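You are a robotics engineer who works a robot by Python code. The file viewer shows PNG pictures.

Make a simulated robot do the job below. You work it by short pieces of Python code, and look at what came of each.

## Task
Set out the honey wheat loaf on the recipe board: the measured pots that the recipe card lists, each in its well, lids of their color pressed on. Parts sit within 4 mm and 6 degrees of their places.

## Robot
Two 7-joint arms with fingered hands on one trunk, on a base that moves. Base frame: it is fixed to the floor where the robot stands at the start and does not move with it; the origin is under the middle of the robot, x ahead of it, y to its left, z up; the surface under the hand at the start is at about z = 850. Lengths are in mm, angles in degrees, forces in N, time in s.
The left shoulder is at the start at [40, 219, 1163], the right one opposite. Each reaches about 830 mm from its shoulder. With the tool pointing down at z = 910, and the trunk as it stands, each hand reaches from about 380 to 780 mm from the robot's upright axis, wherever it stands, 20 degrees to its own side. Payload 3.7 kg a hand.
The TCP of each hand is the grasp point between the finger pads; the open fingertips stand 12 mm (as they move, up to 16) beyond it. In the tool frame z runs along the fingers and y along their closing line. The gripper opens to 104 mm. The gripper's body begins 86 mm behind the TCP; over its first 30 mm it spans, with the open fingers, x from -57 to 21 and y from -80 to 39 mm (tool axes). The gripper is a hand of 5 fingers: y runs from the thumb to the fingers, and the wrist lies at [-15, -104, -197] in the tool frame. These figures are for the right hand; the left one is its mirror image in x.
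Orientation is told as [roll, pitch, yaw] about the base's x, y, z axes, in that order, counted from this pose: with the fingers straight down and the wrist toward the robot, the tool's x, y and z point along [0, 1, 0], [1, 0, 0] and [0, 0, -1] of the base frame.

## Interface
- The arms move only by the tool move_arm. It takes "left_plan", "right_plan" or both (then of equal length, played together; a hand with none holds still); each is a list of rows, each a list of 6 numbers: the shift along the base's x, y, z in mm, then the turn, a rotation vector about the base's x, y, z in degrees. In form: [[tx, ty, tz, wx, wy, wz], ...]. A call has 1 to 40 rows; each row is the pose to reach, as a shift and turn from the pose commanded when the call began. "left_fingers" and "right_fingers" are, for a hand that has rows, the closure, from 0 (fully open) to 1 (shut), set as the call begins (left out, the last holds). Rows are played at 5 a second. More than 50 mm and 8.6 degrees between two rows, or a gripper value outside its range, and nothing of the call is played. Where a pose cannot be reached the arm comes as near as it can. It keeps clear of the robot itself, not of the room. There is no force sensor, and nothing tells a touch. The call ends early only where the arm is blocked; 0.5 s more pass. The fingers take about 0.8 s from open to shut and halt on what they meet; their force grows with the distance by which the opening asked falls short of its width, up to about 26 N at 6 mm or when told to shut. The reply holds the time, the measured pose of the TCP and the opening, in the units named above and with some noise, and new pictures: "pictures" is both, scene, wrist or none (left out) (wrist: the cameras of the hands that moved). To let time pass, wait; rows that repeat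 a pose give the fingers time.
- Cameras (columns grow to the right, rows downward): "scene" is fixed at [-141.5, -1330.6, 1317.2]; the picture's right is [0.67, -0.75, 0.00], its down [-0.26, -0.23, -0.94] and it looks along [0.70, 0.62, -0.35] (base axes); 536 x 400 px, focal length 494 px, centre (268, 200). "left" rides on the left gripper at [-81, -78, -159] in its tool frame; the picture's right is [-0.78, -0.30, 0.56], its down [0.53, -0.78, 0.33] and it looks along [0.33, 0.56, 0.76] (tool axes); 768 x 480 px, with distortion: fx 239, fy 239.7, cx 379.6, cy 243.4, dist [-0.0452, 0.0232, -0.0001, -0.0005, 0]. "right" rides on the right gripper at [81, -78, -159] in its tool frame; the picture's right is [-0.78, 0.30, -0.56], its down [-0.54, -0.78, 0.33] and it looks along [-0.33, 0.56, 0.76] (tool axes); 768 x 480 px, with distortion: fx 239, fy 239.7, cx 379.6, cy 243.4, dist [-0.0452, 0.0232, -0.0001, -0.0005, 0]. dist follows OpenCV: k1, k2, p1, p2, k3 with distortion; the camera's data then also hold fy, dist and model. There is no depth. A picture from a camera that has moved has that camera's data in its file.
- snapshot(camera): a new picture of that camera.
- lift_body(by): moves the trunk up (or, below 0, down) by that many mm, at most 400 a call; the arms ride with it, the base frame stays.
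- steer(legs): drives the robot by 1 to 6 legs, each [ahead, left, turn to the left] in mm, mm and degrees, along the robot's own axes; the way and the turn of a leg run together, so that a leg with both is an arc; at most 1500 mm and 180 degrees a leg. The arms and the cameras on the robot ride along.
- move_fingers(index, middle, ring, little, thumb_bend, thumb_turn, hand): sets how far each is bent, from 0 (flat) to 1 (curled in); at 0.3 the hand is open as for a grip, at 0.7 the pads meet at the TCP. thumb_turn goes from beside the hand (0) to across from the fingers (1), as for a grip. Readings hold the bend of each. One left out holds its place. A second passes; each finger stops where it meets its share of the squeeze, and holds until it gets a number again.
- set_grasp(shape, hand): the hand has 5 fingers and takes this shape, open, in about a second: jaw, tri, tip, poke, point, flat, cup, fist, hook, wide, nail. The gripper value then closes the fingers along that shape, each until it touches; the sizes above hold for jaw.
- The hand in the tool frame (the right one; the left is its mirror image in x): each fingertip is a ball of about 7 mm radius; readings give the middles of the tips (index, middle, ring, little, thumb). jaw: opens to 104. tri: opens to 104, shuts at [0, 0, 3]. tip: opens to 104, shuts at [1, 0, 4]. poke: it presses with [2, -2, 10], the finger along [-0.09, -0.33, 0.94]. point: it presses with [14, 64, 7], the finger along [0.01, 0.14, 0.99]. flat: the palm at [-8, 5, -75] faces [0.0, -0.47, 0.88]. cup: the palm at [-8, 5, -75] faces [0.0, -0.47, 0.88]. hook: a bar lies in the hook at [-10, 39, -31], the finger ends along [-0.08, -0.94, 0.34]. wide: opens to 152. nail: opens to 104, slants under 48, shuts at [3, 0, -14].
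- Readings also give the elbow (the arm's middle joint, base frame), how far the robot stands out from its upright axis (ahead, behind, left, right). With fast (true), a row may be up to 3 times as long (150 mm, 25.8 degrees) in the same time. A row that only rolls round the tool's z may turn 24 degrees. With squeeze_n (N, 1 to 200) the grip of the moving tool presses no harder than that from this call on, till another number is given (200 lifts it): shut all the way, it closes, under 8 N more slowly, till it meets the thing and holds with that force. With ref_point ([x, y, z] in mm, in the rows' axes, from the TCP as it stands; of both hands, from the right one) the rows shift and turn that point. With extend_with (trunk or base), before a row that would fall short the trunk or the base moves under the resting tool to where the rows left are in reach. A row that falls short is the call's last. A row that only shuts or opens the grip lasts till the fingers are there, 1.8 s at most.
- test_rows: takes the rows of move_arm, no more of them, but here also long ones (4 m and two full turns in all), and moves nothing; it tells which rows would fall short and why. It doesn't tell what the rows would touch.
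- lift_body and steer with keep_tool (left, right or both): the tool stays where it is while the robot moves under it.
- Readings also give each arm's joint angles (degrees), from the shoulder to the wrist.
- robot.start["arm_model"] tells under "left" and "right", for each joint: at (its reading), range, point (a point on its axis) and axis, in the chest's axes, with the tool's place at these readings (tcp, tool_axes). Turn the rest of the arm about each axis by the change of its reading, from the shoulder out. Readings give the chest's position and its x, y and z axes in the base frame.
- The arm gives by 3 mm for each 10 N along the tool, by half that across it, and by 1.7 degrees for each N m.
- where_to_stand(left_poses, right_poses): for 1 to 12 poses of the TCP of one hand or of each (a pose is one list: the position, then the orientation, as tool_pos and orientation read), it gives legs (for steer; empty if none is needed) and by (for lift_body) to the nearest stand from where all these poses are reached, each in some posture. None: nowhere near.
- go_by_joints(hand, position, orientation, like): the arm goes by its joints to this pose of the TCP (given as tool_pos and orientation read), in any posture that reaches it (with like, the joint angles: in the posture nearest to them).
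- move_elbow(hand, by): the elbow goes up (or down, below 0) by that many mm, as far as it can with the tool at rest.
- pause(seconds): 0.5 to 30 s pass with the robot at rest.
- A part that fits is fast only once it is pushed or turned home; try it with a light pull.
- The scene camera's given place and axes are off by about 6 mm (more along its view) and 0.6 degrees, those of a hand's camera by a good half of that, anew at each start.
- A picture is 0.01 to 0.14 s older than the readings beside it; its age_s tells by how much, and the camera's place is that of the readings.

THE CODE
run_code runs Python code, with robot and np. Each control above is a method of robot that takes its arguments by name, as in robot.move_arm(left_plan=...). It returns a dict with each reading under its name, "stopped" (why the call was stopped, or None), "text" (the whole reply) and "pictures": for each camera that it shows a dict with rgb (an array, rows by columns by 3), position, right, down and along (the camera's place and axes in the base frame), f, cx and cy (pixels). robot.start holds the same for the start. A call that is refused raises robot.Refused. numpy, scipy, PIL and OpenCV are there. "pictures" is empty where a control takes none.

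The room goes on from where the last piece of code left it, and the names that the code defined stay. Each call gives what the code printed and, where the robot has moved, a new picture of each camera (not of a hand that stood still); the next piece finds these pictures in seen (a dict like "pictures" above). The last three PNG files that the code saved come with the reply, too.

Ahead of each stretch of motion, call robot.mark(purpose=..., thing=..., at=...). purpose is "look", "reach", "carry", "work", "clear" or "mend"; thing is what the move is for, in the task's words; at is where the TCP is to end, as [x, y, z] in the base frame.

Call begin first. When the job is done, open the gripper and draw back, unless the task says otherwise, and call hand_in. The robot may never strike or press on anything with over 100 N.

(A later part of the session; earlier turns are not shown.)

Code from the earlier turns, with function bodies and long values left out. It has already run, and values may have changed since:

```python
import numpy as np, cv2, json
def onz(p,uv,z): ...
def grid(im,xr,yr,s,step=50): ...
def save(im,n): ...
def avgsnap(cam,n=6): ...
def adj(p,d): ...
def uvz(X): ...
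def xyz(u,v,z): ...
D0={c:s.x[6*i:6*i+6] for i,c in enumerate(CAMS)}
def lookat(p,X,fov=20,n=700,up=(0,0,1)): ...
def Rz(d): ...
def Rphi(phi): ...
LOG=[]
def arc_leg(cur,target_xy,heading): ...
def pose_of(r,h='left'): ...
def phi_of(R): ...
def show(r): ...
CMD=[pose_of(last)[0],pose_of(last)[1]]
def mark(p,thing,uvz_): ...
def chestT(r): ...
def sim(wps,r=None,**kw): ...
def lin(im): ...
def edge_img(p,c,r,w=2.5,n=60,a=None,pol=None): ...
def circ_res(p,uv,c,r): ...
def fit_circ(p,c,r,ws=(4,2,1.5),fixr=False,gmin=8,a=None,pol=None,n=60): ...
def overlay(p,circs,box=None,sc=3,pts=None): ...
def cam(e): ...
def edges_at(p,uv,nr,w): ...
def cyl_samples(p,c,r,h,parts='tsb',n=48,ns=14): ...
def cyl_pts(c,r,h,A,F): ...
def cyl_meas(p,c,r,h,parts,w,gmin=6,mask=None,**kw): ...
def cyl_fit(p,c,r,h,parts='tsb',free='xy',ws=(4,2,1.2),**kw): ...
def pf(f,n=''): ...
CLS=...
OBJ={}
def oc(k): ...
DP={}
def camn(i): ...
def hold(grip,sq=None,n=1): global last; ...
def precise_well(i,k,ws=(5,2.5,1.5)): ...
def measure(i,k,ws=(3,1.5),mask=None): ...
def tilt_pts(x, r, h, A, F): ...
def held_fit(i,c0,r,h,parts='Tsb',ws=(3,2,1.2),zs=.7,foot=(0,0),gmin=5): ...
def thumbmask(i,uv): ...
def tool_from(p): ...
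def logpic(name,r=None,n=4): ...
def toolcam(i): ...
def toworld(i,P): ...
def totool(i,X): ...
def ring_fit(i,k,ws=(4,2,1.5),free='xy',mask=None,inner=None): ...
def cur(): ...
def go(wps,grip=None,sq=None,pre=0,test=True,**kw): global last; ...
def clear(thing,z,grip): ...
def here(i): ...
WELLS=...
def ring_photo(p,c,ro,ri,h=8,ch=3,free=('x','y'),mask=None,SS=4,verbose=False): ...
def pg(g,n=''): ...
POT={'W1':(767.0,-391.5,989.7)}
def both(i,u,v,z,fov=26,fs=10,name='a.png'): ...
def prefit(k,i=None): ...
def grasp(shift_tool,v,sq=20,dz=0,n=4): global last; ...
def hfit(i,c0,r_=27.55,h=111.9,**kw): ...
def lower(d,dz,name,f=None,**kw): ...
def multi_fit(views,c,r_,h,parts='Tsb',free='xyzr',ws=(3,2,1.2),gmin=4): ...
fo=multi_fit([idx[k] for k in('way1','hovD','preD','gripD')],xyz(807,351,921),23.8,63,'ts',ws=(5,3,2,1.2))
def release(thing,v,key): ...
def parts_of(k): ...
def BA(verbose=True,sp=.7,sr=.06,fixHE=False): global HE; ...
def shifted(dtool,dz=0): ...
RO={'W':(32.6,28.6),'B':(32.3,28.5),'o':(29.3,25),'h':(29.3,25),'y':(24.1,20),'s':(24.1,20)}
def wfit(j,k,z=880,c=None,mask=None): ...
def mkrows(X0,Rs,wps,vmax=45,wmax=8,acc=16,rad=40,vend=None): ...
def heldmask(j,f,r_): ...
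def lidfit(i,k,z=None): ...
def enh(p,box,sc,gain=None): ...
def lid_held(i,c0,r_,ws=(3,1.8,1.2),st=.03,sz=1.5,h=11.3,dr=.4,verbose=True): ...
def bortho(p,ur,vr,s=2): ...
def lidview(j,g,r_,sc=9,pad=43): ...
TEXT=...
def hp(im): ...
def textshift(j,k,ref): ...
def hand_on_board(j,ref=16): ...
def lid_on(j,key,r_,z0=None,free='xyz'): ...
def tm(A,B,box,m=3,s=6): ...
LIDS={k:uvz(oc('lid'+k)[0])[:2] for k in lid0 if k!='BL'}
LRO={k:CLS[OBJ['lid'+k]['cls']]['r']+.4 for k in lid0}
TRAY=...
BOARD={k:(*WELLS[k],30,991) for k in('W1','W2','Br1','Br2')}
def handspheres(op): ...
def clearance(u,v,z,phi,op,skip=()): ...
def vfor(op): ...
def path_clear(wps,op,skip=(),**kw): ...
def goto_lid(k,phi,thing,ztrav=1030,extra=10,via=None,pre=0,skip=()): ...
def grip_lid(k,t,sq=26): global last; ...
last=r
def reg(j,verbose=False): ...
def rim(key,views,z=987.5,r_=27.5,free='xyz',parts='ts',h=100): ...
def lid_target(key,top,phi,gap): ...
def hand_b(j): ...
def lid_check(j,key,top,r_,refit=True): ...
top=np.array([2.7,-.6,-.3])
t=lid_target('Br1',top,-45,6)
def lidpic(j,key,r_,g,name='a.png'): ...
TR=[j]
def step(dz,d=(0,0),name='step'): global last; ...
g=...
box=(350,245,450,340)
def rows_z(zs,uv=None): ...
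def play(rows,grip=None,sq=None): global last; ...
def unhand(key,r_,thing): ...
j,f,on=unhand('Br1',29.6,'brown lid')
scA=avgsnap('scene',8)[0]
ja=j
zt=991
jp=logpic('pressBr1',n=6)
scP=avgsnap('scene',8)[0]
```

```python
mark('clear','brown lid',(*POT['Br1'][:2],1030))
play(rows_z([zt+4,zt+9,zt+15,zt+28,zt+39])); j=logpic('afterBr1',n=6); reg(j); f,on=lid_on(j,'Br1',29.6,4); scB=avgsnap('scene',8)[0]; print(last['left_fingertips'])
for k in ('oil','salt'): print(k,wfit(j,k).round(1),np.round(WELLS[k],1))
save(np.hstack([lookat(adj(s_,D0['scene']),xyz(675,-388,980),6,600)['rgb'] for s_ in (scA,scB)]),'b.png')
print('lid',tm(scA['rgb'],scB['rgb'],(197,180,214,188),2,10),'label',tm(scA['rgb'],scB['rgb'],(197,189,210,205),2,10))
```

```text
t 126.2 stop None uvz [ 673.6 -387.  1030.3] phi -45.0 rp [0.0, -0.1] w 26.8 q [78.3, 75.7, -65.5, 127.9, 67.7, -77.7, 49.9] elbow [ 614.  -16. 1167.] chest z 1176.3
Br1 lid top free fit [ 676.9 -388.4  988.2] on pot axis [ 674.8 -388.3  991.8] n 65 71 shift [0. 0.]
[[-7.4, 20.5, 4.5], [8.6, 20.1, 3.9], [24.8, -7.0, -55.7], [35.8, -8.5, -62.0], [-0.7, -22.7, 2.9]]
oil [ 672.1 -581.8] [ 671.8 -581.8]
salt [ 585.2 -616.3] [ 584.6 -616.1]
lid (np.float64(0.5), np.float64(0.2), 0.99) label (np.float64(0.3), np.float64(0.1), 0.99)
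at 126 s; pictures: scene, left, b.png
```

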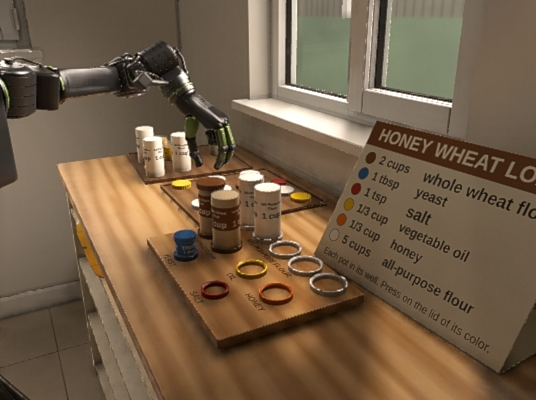

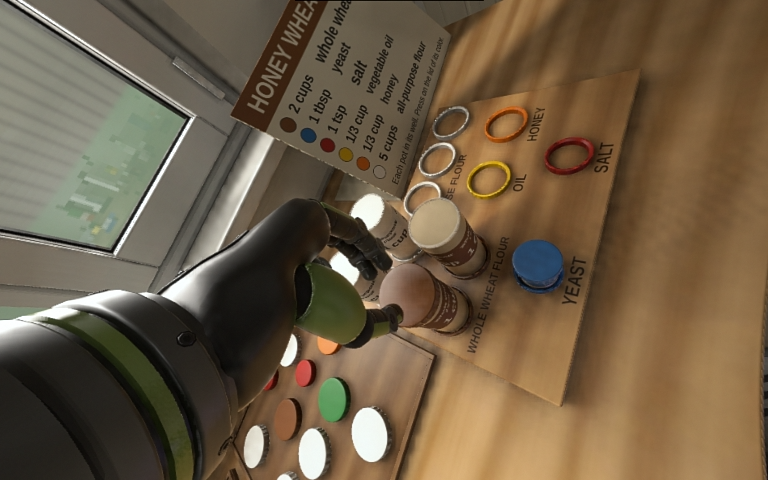

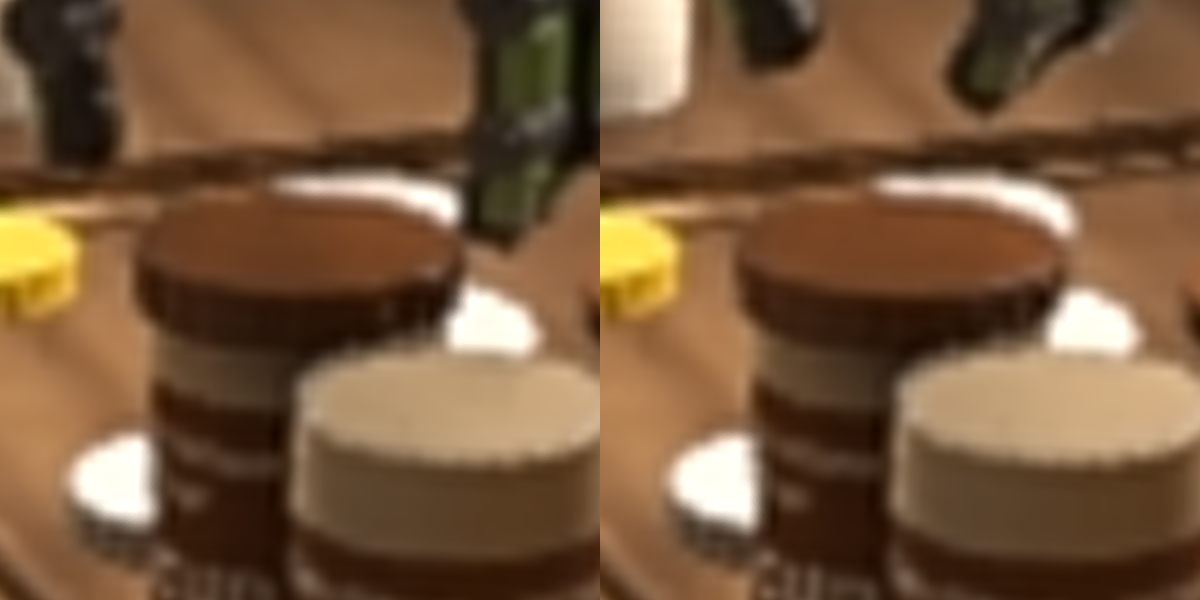

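```python
idx={l['name']:j for j,l in enumerate(LOG)}
V=lambda *ks:[idx[k] for k in ks]
FF={}
FF['honey']=multi_fit(V('hovD','preD','gripD','preE','preF','hovY','preY'),xyz(814.5,200,919),23.8,40,'ts',ws=(4,3,2,1.2))
FF['oil1']=multi_fit(V('way1','hovD','preD','gripD'),xyz(796,264,919),23.8,40,'ts',ws=(4,3,2,1.2))
p=camn(idx['preD']); q=lookat(p,fo['c']-[0,0,20],17,380); c0=onz(q,(1275-1140,135),919)[0]; print(uvz(c0))
FF['oil2']=multi_fit(V('way1','hovD','preD','gripD'),c0,23.8,40,'ts',ws=(4,3,2,1.2))
FF['salt1']=multi_fit(V('start','hovY','preY','gripY'),xyz(703,197,902),19,35,'ts',ws=(4,3,2,1.2))
for k,f in FF.items(): pf(f,k)
ims=[]
for k,n in [('honey','preY'),('honey','preF'),('oil2','preD'),('oil2','way1'),('oil1','preD'),('oil1','way1'),('salt1','preY'),('salt1','hovY')]:
    f=FF[k]; p=camn(idx[n]); d=np.linalg.norm(f['c']-p['position']); q=lookat(p,f['c']-[0,0,22],np.degrees(85/d),380); ims.append(overlay(q,[(f['c'],f['r'])],sc=1))
save(np.vstack([np.hstack(ims[:4]),np.hstack(ims[4:])]),'a.png')
BOARD['Br1']=(675,-388,30,991)
print([(ph,clearance(814.5,200,904,ph,66,('Thoney',))) for ph in range(-30,50,10)])
```

```text
[789.07488671 348.84498866 919.        ]
honey (array([814.4, 200.6, 916.9]), 'r', np.float64(23.7), 'h', 40, 'n', 223, 243, 'e', np.float64(0.17))
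oil1 (array([795.2, 263.8, 917. ]), 'r', np.float64(23.81), 'h', 40, 'n', 189, 192, 'e', np.float64(0.15))
oil2 (array([786.5, 355.2, 916.5]), 'r', np.float64(23.77), 'h', 40, 'n', 155, 165, 'e', np.float64(0.24))
salt1 (array([703.5, 196.9, 904.6]), 'r', np.float64(17.45), 'h', 35, 'n', 139, 180, 'e', np.float64(0.35))
[(-30, (12, 'Toil1')), (-20, (21, 'Toil1')), (-10, (28, 'Toil1')), (0, (28, 'TC')), (10, (18, 'TC')), (20, (9, 'TC')), (30, (-1, 'TC')), (40, (-10, 'TC'))]
at 126 s; pictures: a.png
```

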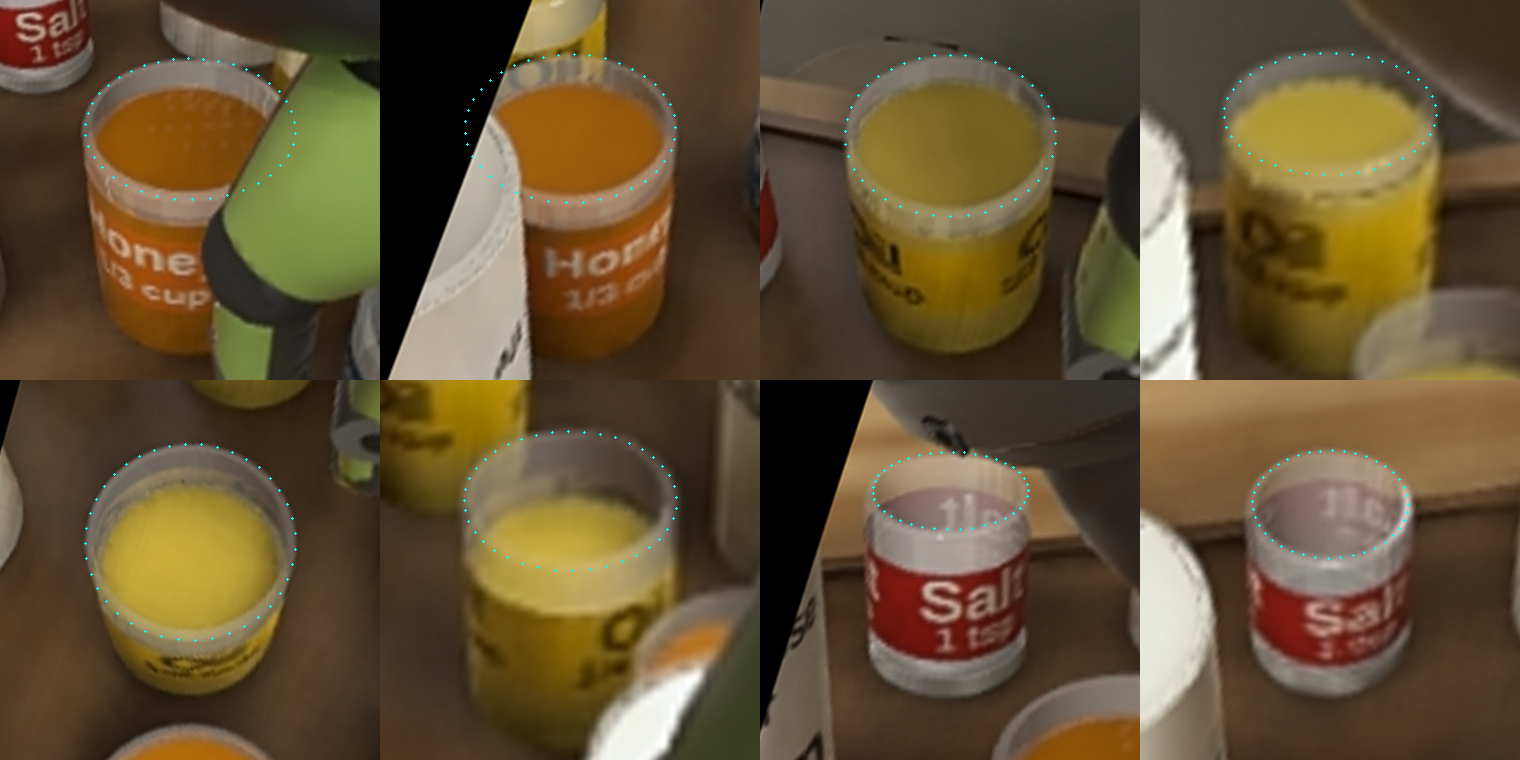

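```python
CLS['potM']=dict(z=917,r=23.8,h=57.5)
for k in ('honey','oil1','oil2'): OBJ['s'+k]=dict(xy=FF[k]['c'][:2].copy(),cls='potM'); TRAY[k]=(*uvz(FF[k]['c'])[:2],24,917)
OBJ['ssalt1']=dict(xy=xyz(703.5,196.5,0)[:2],cls='potS')
def goto_pot(k,okey,phi,thing,depth,op,ztrav=1030,via=None,skip=()):
    o=uvz(oc(okey)[0]); c=cur(); z=o[2]-depth; mark('reach',thing,(o[0],o[1],z))
    wps=([(c[0],c[1],ztrav,c[3])] if c[2]<ztrav-5 else [])+(via or [])+[(o[0],o[1],ztrav,phi),(o[0],o[1],z,phi)]
    sim(wps,rad=35); cl=path_clear(wps,op,('T'+k,)+tuple(skip),rad=35); assert cl>=5
    go(wps,rad=35,grip=vfor(op),vend=10); i=logpic('pre'+k)
    f=cyl_fit(camn(i),*oc(okey),'tsb','xy',ws=(5,2.5,1.3),mask=lambda A,F,uv:~thumbmask(i,uv)); pf(f,k); t=totool(i,f['c']); print('in tool',t.round(1),here(i)); return i,f,t
i,f,t=goto_pot('honey','shoney',0,'honey pot',14,68)
p=camn(i); save(np.hstack([overlay(p,[],(320,210,480,370),4,f['uv']),lookat(p,xyz(795,264,890),18,640)['rgb']]),'a.png')
```

```text
rows 18 q [  95.  119. -106.   63.  105.  -42.  -19.] min [  76.   78. -106.   63.   68.  -77.  -19.] max [ 95. 127. -65. 130. 105. -42.  49.] err 0.0 elbow [ 435.  132. 1160.] zmin 1160.0
path clearance (28, 'BBr1') [683.0, -353.0, 1030.0, -42.0]
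t 131.1 stop None uvz [814.7 201.6 903.4] phi 0.1 rp [0.0, -0.3] w 69.1 q [95.5, 118.7, -105.5, 62.6, 104.2, -43.5, -19.2] elbow [ 433.  133. 1152.] chest z 1172.1
honey (array([813.6, 202.3, 917. ]), 'r', 23.8, 'h', 57.5, 'n', 41, 44, 'e', np.float64(0.12))
in tool [ -0.5  -0.6 -14.2] [814.2 202.8 902.8   0. ]
at 131 s; pictures: scene, left, a.png
```

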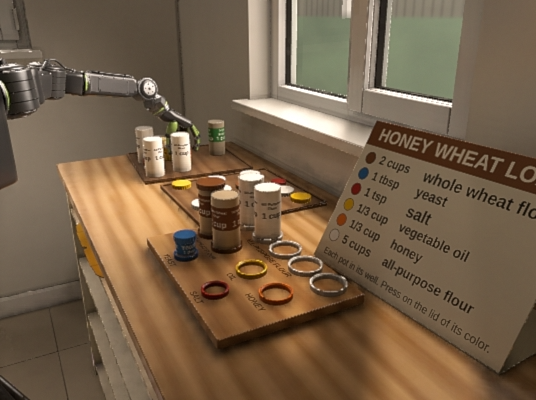

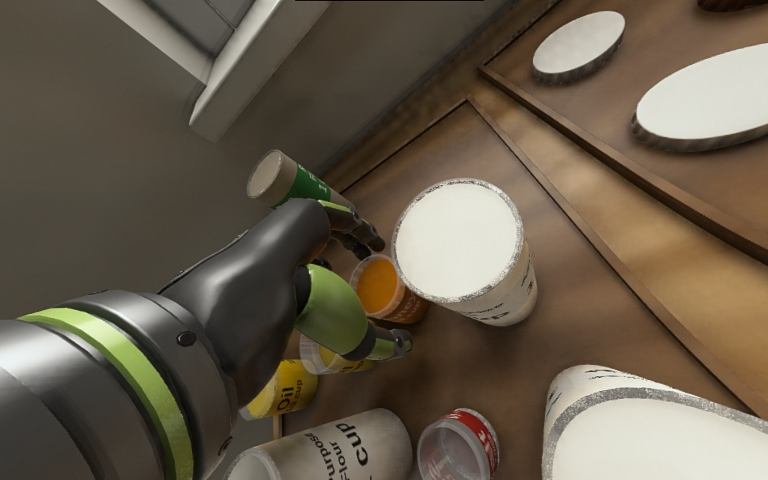

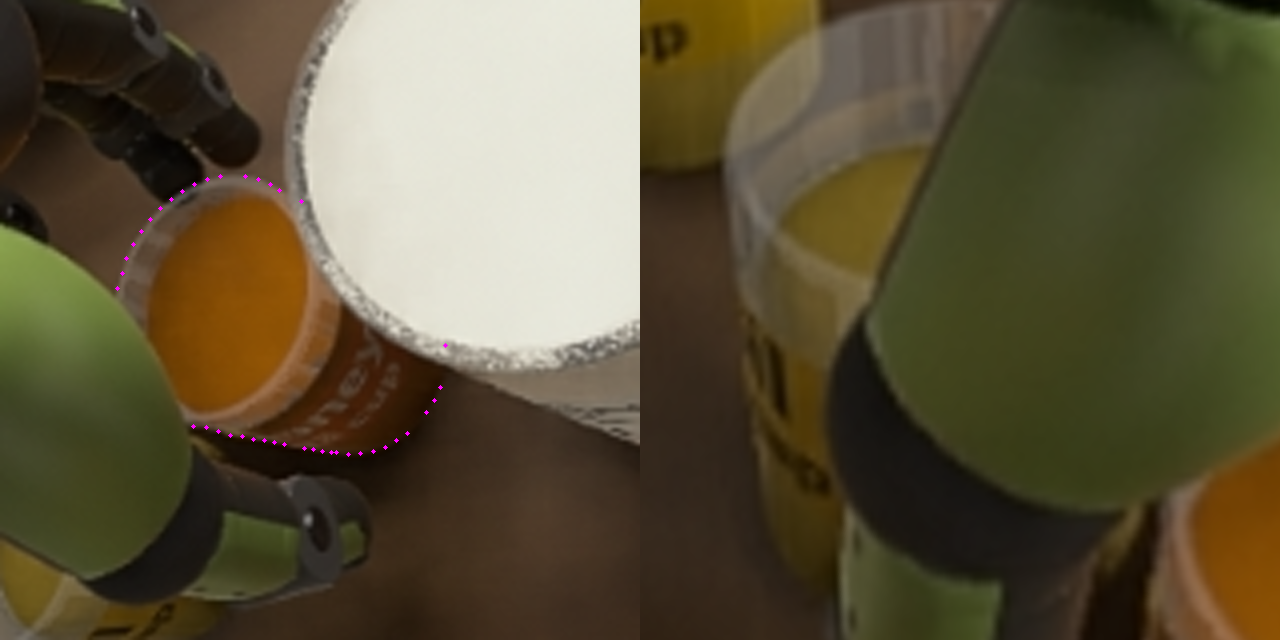

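```python
def carry_pot(k,key,phi,thing,top,r_,h,zh,ztrav,via=None,gentle=False,parts='tsb'):
    c=cur(); w=WELLS[key]; off=uvz(Rphi(phi)@np.r_[top[:2],0]); t=(w[0]-off[0],w[1]-off[1]); mark('carry',thing,(*t,zh-20))
    wps=[(c[0],c[1],ztrav,c[3])]+(via or [])+[(*t,ztrav,phi),(*t,zh,phi)]; kw=dict(vmax=40,acc=10) if gentle else {}
    sim(wps,rad=38,**kw); del TRAY[k]; cl=path_clear(wps,2*r_,(),rad=38); assert cl>=5
    go(wps,rad=38,vend=8,**kw); i=logpic('hov'+key); reg(i); f=hfit(i,top,r_,h,parts=parts,zs=.3); return i,f
hold(.62,15); ig=logpic('gripHoney'); f=hfit(ig,[0,0,-14.2],23.8,57.5,parts='tsb',zs=.3); assert 36<last['left_width']<46
i,f=carry_pot('honey','honey',-45,'honey pot',f['top'],23.8,57.5,937,1062,gentle=True)
wv=wfit(i,'honey',mask=heldmask(i,f,24)); print(wv,WELLS['honey'])
save(overlay(camn(i),[(xyz(*WELLS[k],880),RO[k[0]][0]) for k in WELLS],(300,180,540,420),5,f['uv']),'a.png')
p=camn(ig); save(lookat(p,xyz(786.5,355,888),14,500)['rgb'],'b.png')
```

```text
t 132.4 stop None uvz [814.2 201.9 903.7] phi 0.1 rp [0.0, -0.3] w 40.6 q [95.5, 118.9, -105.3, 62.7, 104.2, -43.5, -19.2] elbow [ 435.  129. 1155.] chest z 1172.1
tips [[-9.7, 27.5, 3.7], [8.4, 25.5, 3.2], [25.2, -6.7, -60.1], [35.3, -7.4, -65.7], [-0.3, -29.0, 3.5]]
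top [ -0.6  -0.3 -14.2] foot [-0.7 -0.8 43.3] 37 41 world [813.4 202.4 917.3] [813.2 202.3 859.8] hand [813.8 203.  903.1   0. ]
rows 32 q [ 72.  19. -68.  76.  41. -77.  50.] min [  68.   18. -103.   64.   41.  -97.  -17.] max [ 93. 125. -49. 123. 103. -44.  56.] err 0.0 elbow [ 613. -304. 1085.] zmin 1085.0
path clearance (34, 'TC') [814.0, 201.0, 939.0, -0.0]
t 140.2 stop None uvz [ 671.  -676.9  936.6] phi -44.8 rp [0.1, -0.1] w 41.0 q [73.1, 21.3, -70.9, 78.9, 42.7, -75.6, 52.8] elbow [ 617. -300. 1095.] chest z 1177.6
top [ -1.6  -3.1 -14.2] foot [-1.  -2.2 43.3] 66 68 world [ 668.  -674.3  953.1] [ 669.3 -674.6  895.6] hand [ 670.9 -675.1  938.4  -44.8]
[ 670.4436186  -677.24412883] (np.float64(670.5122119018349), np.float64(-677.5652695896206))
at 140 s; pictures: scene, left, a.png, b.png
```

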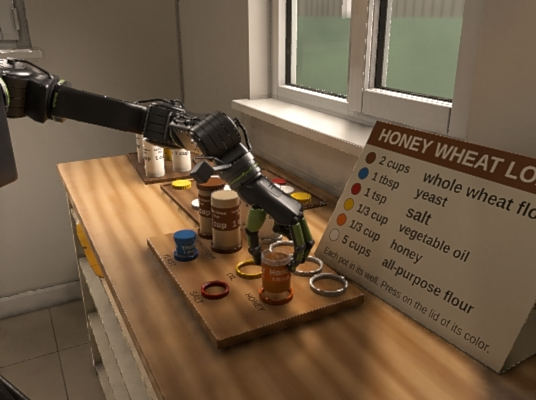

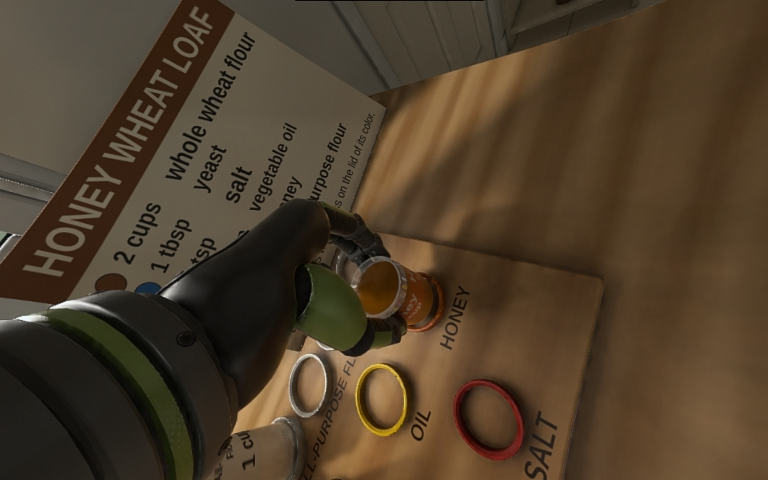

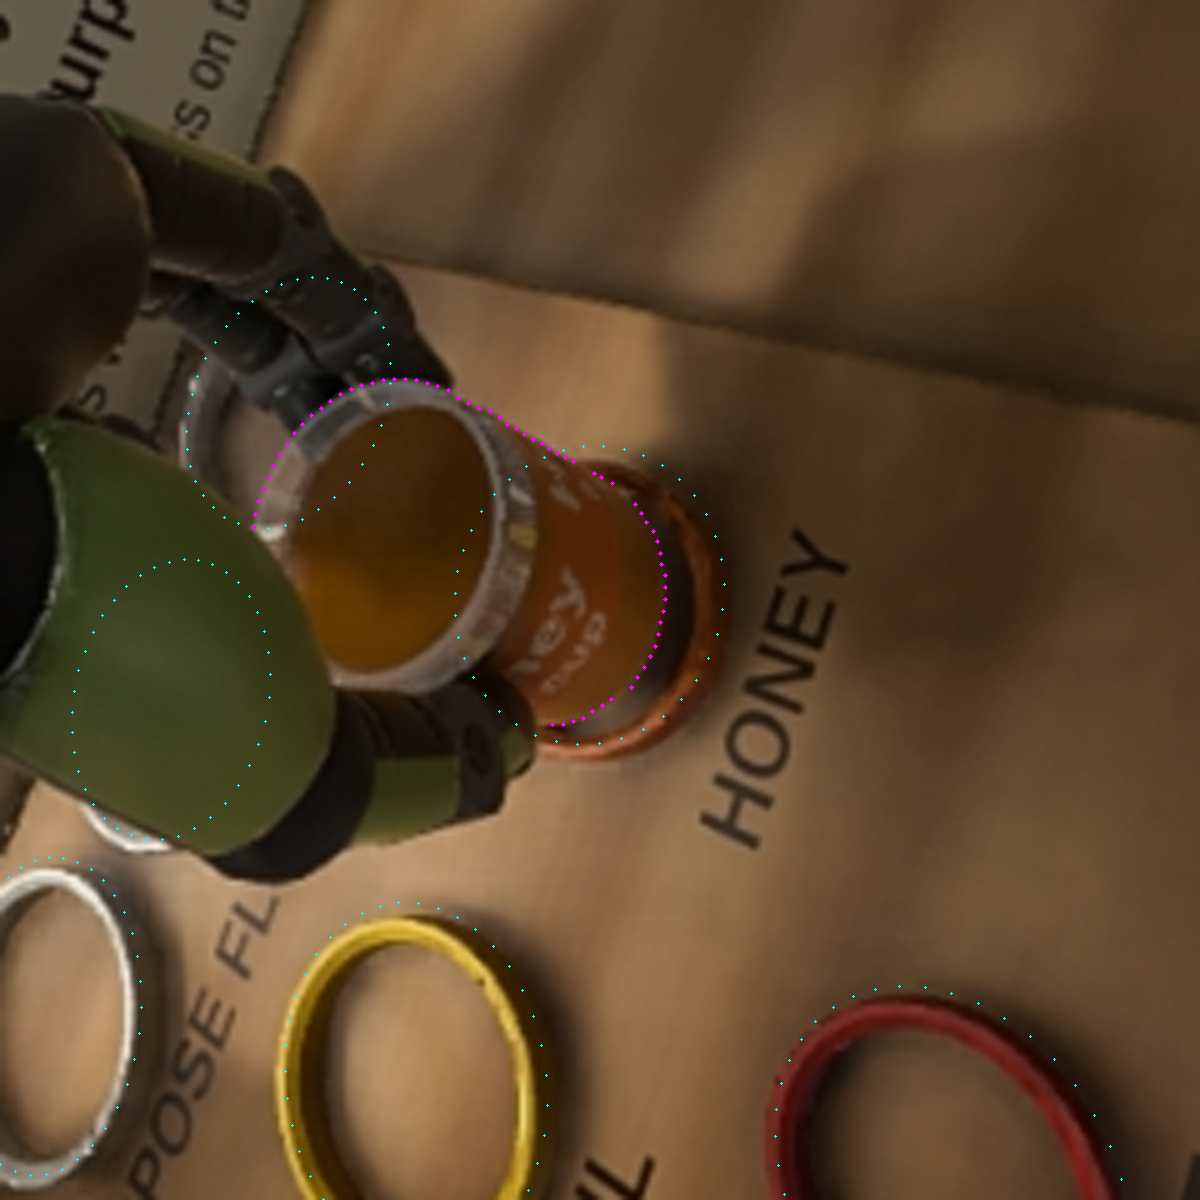

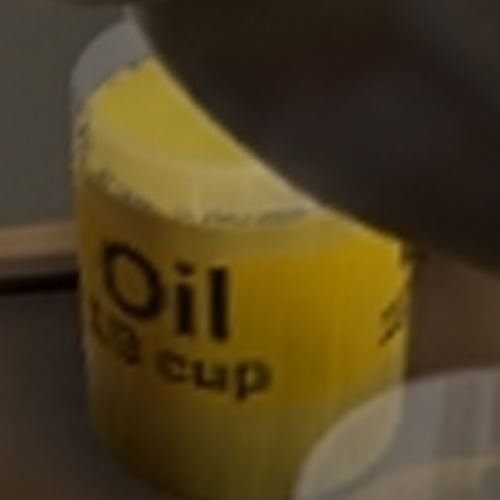

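```python
print(DP.get(i),[(k,np.round(d,1).tolist(),round(float(q),2)) for k in TEXT for d,q in [textshift(i,k,16)] if q>.5])
for k in ('oil','salt','W3'): print(k,wfit(i,k).round(1),np.round(WELLS[k],1))
for k in ('oil','salt'):
    g_=ring_photo(camn(i),xyz(*WELLS[k],880),*RO[k[0]],h=8,SS=3,free=('x','y','z')); pg(g_,k)
ur=(540,815); vr=(-755,-500)
save(np.hstack([grid(bortho(camn(j),ur,vr,2.8),ur,vr,2.8) for j in (16,i)]),'a.png')
```

```text
[-0.61361562 -0.52829144  0.03349315  0.          0.          0.        ] [('ALL', [-0.2, -0.2], 0.56), ('OIL', [-0.1, -0.0], 0.98), ('HONEY', [0.0, 0.0], 0.94), ('SALT', [-0.0, -0.1], 0.62)]
oil [ 672.4 -579.2] [ 671.8 -581.8]
salt [ 584.8 -614.1] [ 584.6 -616.1]
W3 [ 768.2 -539.7] [ 767.2 -542.9]
oil [ 675.6 -579.1  874.7] {'ro': 29.3, 'ri': 25.0, 'h': 8.0, 'ch': 3.0, 'rms': 15.8}
salt [ 584.7 -614.6  881.4] {'ro': 24.1, 'ri': 20.0, 'h': 8.0, 'ch': 3.0, 'rms': 6.1}
at 140 s; pictures: a.png
```

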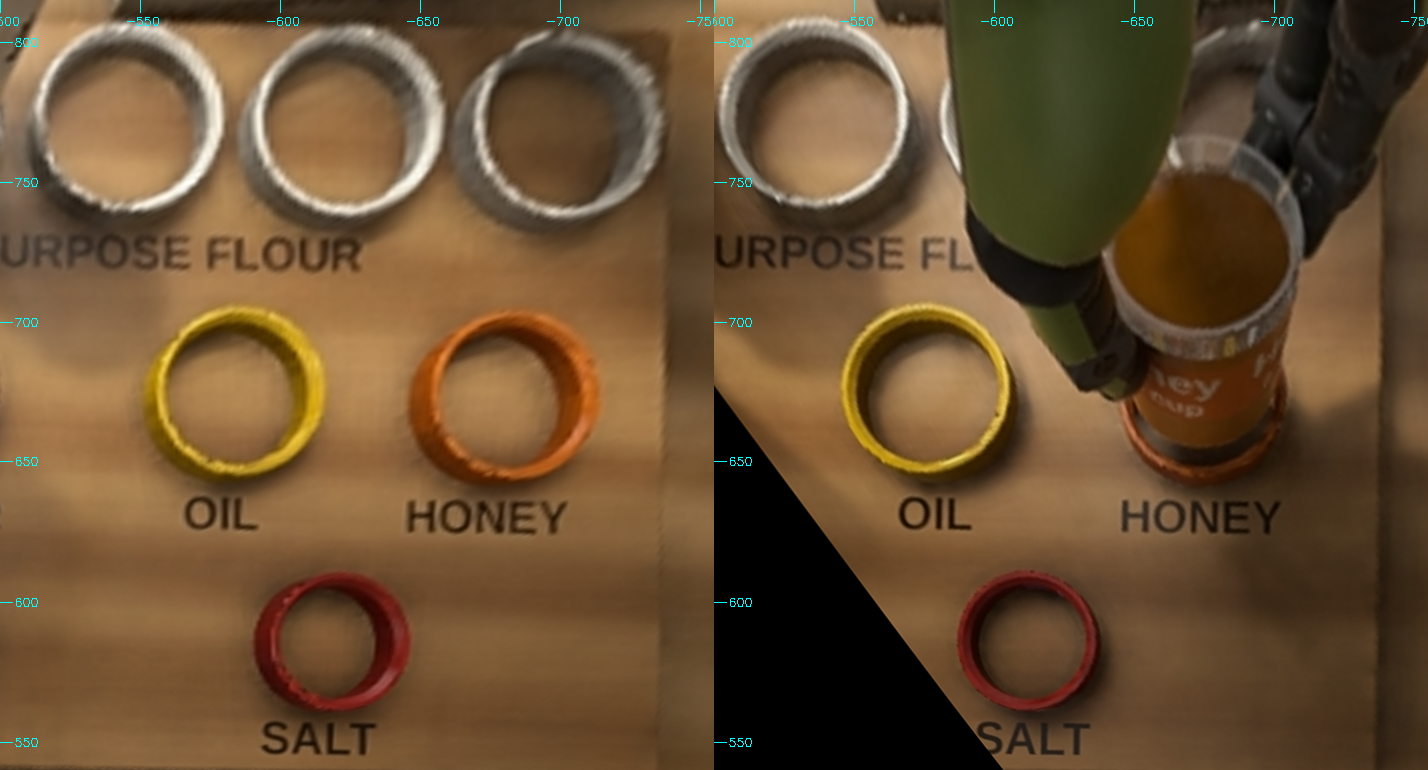

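```python
def wfit(j,k,z=882.5,c=None,mask=None):
    ro,ri=RO[k[0]]; g_=ring_photo(camn(j),xyz(*(c if c is not None else WELLS[k]),z),ro,ri,h=9.5,ch=3.5,SS=3,mask=mask); return g_['uv'][:2]
res={}
for j,ks in [(11,['W3','W4','W5','oil','honey','salt']),(21,['W4','W5','oil','honey','salt']),(i,['W3','oil','salt'])]:
    for k in ks: res.setdefault(k,[]).append(wfit(j,k,c=np.array(WELLS[k])+[-.5,1.8]))
for k,v in res.items(): print(k,np.round(v,1).tolist()); WELLS[k]=tuple(float(a) for a in np.mean(v,0))
print(wfit(i,'honey',mask=heldmask(i,f,24)),f['fw'])
```

```text
W3 [[766.9, -541.3], [766.5, -540.4]]
W4 [[765.3, -617.6], [765.4, -617.6]]
W5 [[764.3, -693.5], [764.4, -693.4]]
oil [[671.6, -580.3], [672.1, -580.2], [670.9, -580.0]]
honey [[670.1, -675.2], [670.3, -675.0]]
salt [[584.9, -614.7], [585.2, -614.7], [584.8, -614.1]]
[ 670.240224   -675.78995485] [ 669.31192699 -674.64530262  895.62635115]
at 140 s; pictures: none, as the robot has not moved
```

```python
i=lower((.9,-.6),-21.5,'setHoney'); reg(i); print(hand_b(i).round(1)); both(i,*WELLS['honey'],895,22,8)
```

```text
t 141.5 stop None uvz [ 672.2 -676.3  917.7] phi -44.8 rp [0.1, -0.2] w 39.9 q [71.2, 21.0, -71.4, 77.8, 41.1, -73.4, 53.0] elbow [ 615. -299. 1088.] chest z 1177.3
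hand [ 672.4 -677.1  917.7  -44.8] cmd [ 672.  -678.   915.5]
[ 672.3 -675.8  919.1]
at 142 s; pictures: scene, left, a.png
```

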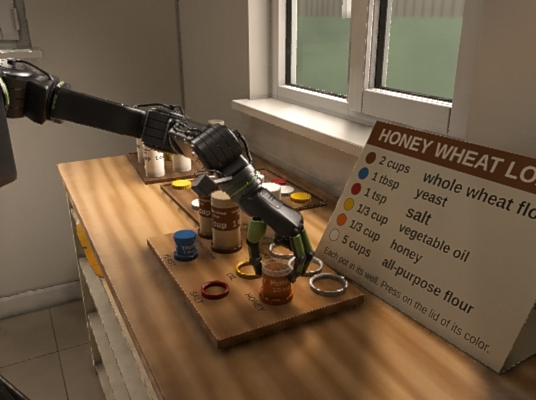

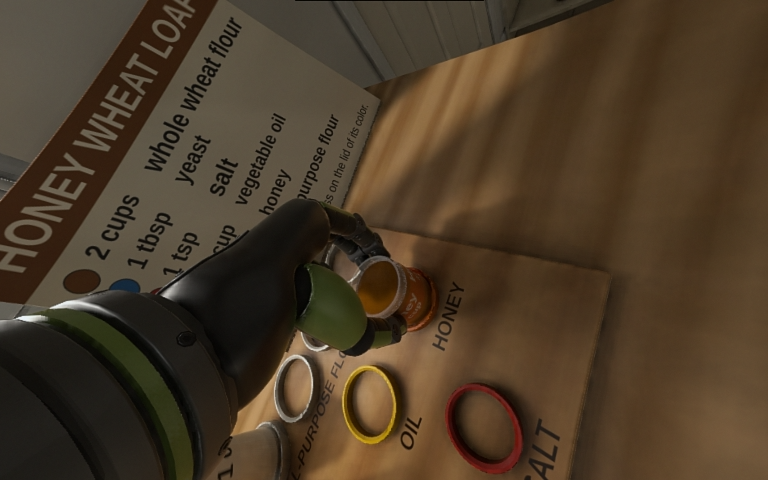

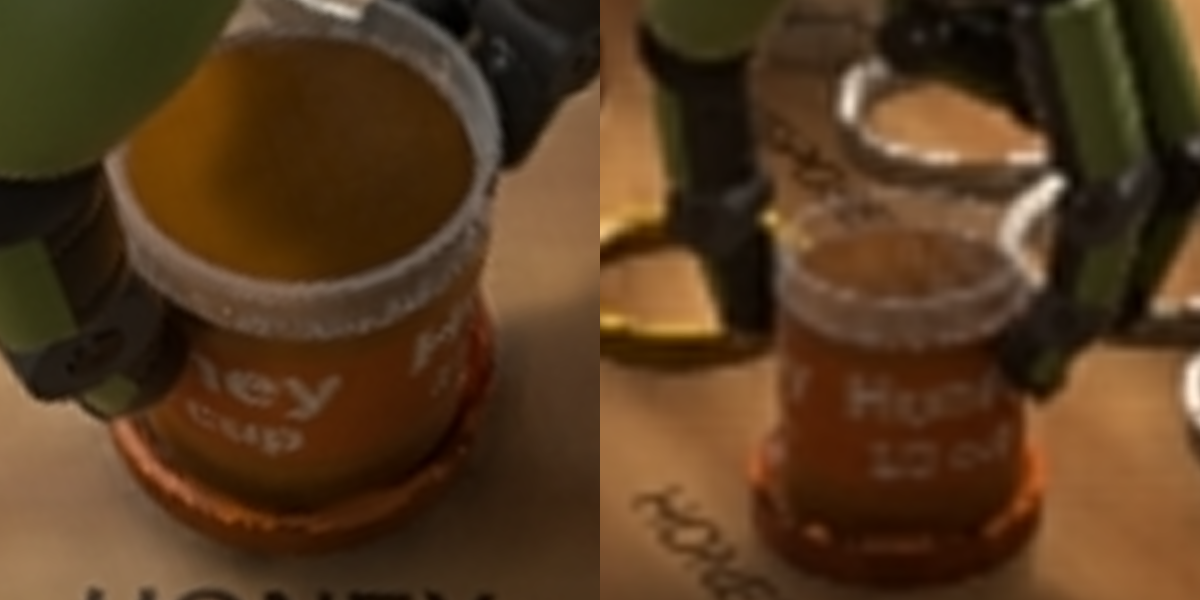

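```python
def release(thing,op,key,r_,z):
    c=cur(); mark('clear',thing,c); hold(vfor(op),200); j=logpic('rel'+key,n=6); reg(j)
    f=cyl_fit(camn(j),xyz(*WELLS[key],z),r_,min(100,z-885),'ts','xy',mask=lambda A,F,uv:~thumbmask(j,uv)); pf(f,'rim'); c_=uvz(f['c'])
    assert np.linalg.norm(c_[:2]-WELLS[key])<2.6
    POT[key]=(float(c_[0]),float(c_[1]),z); BOARD[key]=(c_[0],c_[1],r_+2.5,z+4); return j
j=release('honey pot',64,'honey',23.8,932.4)
i,f,t=goto_lid('O',-15,'orange lid',skip=('Bhoney',))
ig,g=grip_lid('O',t); save(lidview(ig,g,26.1,8,50),'a.png')
```

```text
t 142.8 stop None uvz [ 671.5 -676.1  916.9] phi -44.8 rp [0.1, 0.0] w 64.7 q [71.1, 21.1, -71.5, 77.8, 41.1, -73.4, 53.0] elbow [ 616. -297. 1088.] chest z 1178.2
tips [[-8.9, 39.2, 3.8], [8.6, 38.8, 3.5], [25.2, -7.7, -58.1], [35.9, -8.1, -63.2], [-0.1, -39.6, 2.9]]
rim (array([ 670.5, -675.3,  932.4]), 'r', 23.8, 'h', 47.4, 'n', 32, 36, 'e', np.float64(0.19))
rows 17 q [ 52.  78. -66.  95.  50. -54.  57.] min [ 52.  20. -71.  77.  42. -87.  47.] max [ 81.  80. -57. 103.  60. -54.  57.] err 0.0 elbow [ 599.    4. 1133.] zmin 1093.0
path clearance (12, 'BW1') [809.0, -383.0, 1015.0, -23.0]
t 147.8 stop None uvz [ 860.9 -271.5  871.4] phi -14.8 rp [-0.1, 0.0] w 64.7 q [56.8, 78.7, -70.5, 95.2, 51.2, -53.5, 57.6] elbow [ 595.    3. 1134.] chest z 1173.1
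lidO (array([ 860.5, -271.5,  870.2]), 'r', np.float64(26.09), 'h', 0, 'n', 40, 48, 'e', np.float64(0.16))
in tool [-0.8 -0.6  1.1] [ 861.3 -270.9  871.3  -14.9]
[[-8.9, 39.2, 3.8], [8.6, 38.8, 3.5], [25.0, -7.2, -54.6], [36.2, -7.4, -62.6], [-0.1, -39.6, 2.9]]
t 149.0 stop None uvz [ 862. -272.  871.] phi -14.8 rp [-0.1, 0.1] w 43.0 q [56.9, 78.5, -70.4, 95.1, 51.2, -53.6, 57.6] elbow [ 598.    4. 1132.] chest z 1173.1
tips [[-9.6, 28.6, 3.2], [8.9, 30.1, 4.1], [24.5, -6.5, -60.2], [35.5, -7.2, -66.2], [0.6, -30.2, 3.1]]
lid in tool [1.1 1.  0.6] tilt [-0.1 -0.2] n 77 83 top [ 863.  -271.1  870.1] mouth [ 863.  -271.1  858.8] hand [ 861.8 -271.8  870.7  -14.9]
at 149 s; pictures: scene, left, a.png
```

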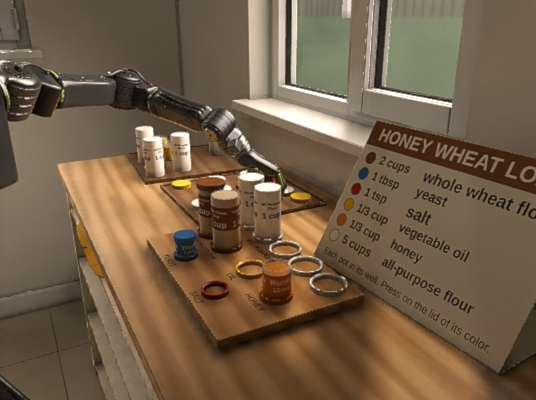

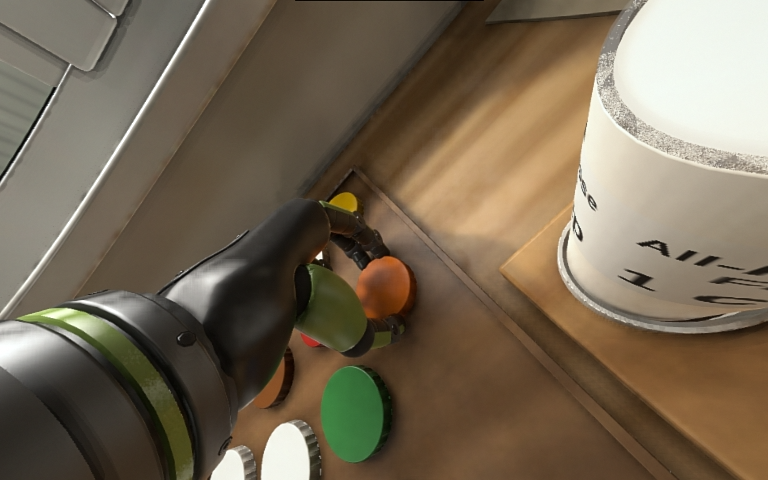

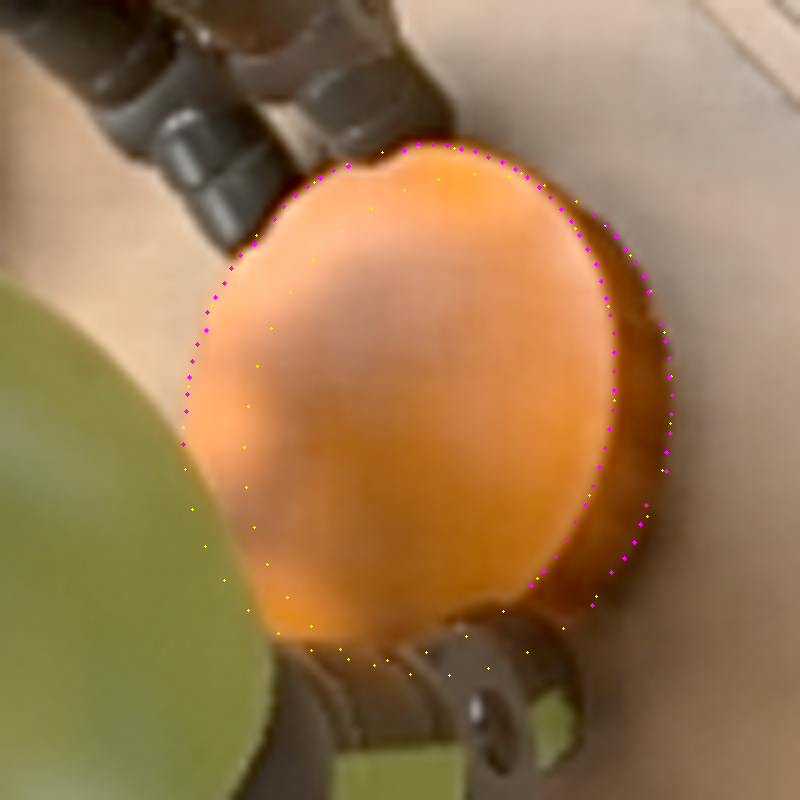

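```python
def carry_lid(k,key,phi,thing,top,ztrav=1035,via=None):
    r_=LRO[k]-.4; LIDS.pop(k,None); c=cur(); t=lid_target(key,top,phi,6); mark('carry',thing,(t[0],t[1],POT[key][2]+4))
    wps=[(c[0],c[1],ztrav,c[3])]+(via or [])+[(t[0],t[1],max(ztrav,t[2]+30),phi),t]
    sim(wps,rad=30); cl=path_clear(wps,2*r_-4,('B'+key,),rad=30); assert cl>=4
    go(wps,rad=30,vend=7); j=logpic('hovL'+key,n=6); g_=lid_check(j,key,top,r_); print(last['left_fingertips']); lidpic(j,key,r_,g_); return j,g_
j,g=carry_lid('O','honey',-45,'orange lid',g['top'])
```

```text
rows 17 q [ 76.  21. -72.  79.  45. -76.  53.] min [ 58.  21. -72.  79.  45. -88.  46.] max [ 83.  81. -60. 102.  62. -56.  57.] err 0.0 elbow [ 622. -301. 1105.] zmin 1105.0
path clearance (32, 'BW1') [785.0, -433.0, 1035.0, -27.0]
t 154.0 stop None uvz [ 669.4 -675.4  951.5] phi -45.0 rp [0.0, -0.2] w 45.4 q [74.5, 21.9, -71.0, 80.2, 43.9, -76.7, 53.0] elbow [ 620. -297. 1105.] chest z 1177.5
lid in tool [ 1.6 -0.3  0.9] tilt [-3.2 -0.7] n 63 77 top [ 670.1 -672.5  950.7] mouth [ 669.6 -672.9  939.4] hand [ 667.9 -674.5  950.7  -45.1]
registered True hand [ 669.2 -673.8  951.6] cmd [ 669.  -675.3  950.5] lid-pot [-0.3  2.8 18.3]
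[[-7.8, 29.4, 3.9], [9.2, 30.8, 4.3], [25.1, -3.4, -64.7], [37.1, -6.6, -69.8], [-0.2, -31.8, 2.6]]
at 154 s; pictures: scene, left, a.png
```

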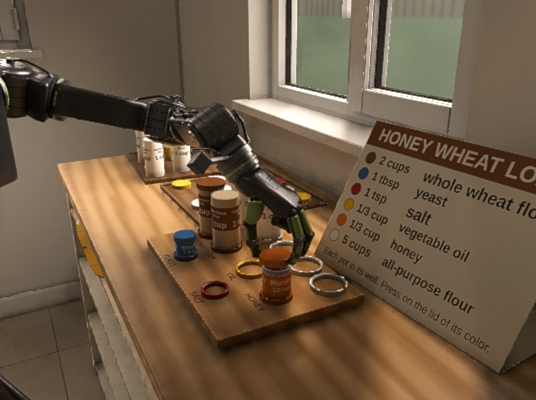

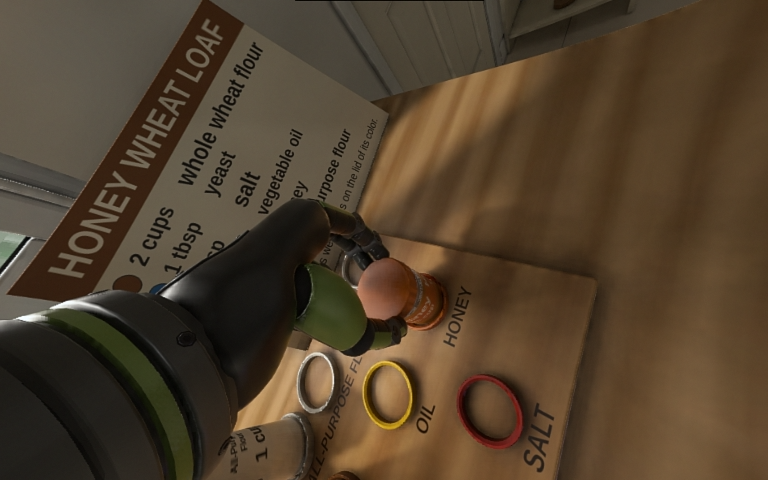

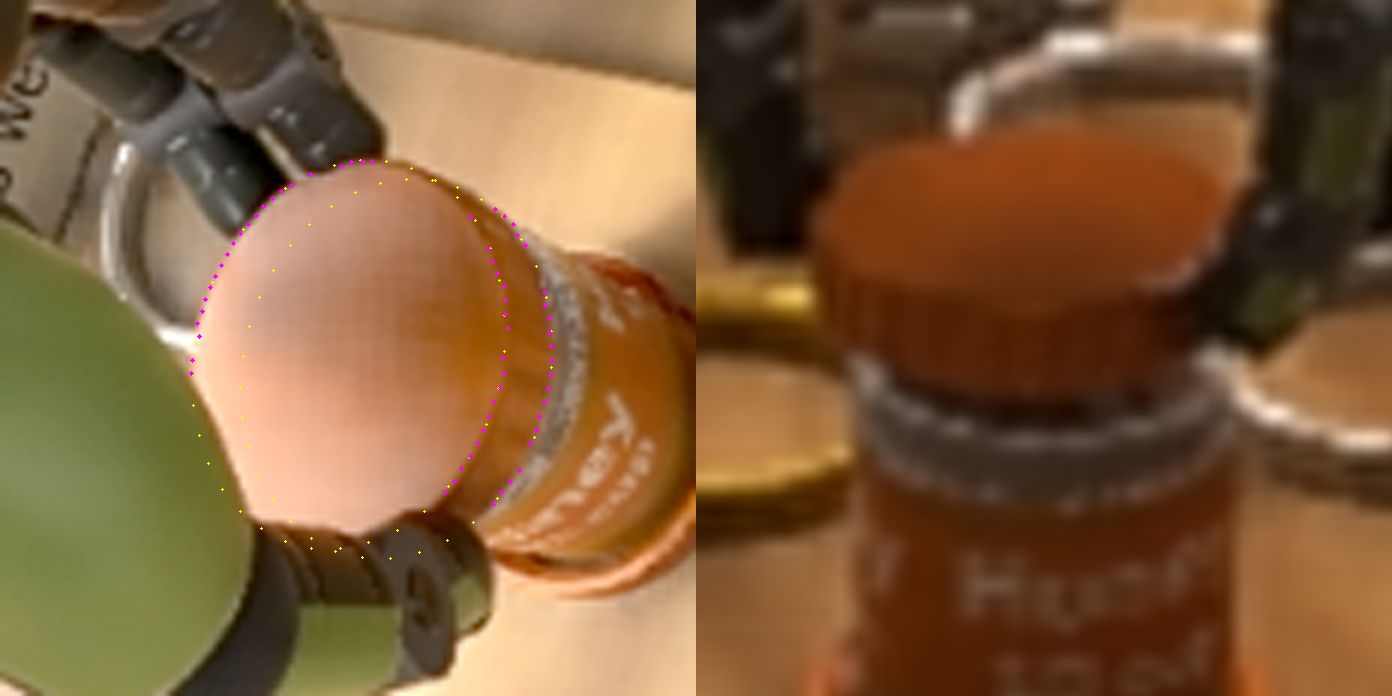

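```python
def push(key,g_,r_,thing,d=None):
    w=np.array(POT[key]); c=cur(); mark('work',thing,(w[0],w[1],w[2]+4))
    if d is None: d=w[:2]-(g_['tw'][:2]+g_['mw'][:2])/2
    dz=g_['tw'][2]-(w[2]+4); print('shift',np.round(d,1),'down',round(dz,1)); assert np.linalg.norm(d)<5 and 10<dz<19
    zs=c[2]-np.array([1,3.5,7,10.5,dz,dz+2.5,dz+4.5]); play(rows_z(zs,c[:2]+d))
    j=logpic('on'+key,n=6); reg(j); g2=lid_held(j,g_['top'],r_,st=.02,sz=.8); hb=hand_b(j)
    print('give',round(hb[2]-uvz(CMD[0])[2],1),'lid-pot',(g2['tw']-w).round(1)); lidpic(j,key,r_,g2); return j,g2
j,g2=push('honey',g,26.1,'orange lid',d=np.array([.9,-2.6]))
```

```text
shift [ 0.9 -2.6] down 14.3
t 155.5 stop None uvz [ 670.1 -677.4  933.8] phi -45.1 rp [0.0, -0.3] w 45.6 q [73.0, 21.2, -71.4, 78.7, 42.5, -74.8, 53.0] elbow [ 620. -298. 1098.] chest z 1178.7
lid in tool [1.9 0.2 0.9] tilt [-0.1 -1.1] n 56 67 top [ 672.  -675.3  934.5] mouth [ 671.9 -675.2  923.2] hand [ 670.7 -677.2  934.3  -45.1]
give 3.7 lid-pot [ 1.6 -0.   2.1]
at 156 s; pictures: scene, left, a.png
```

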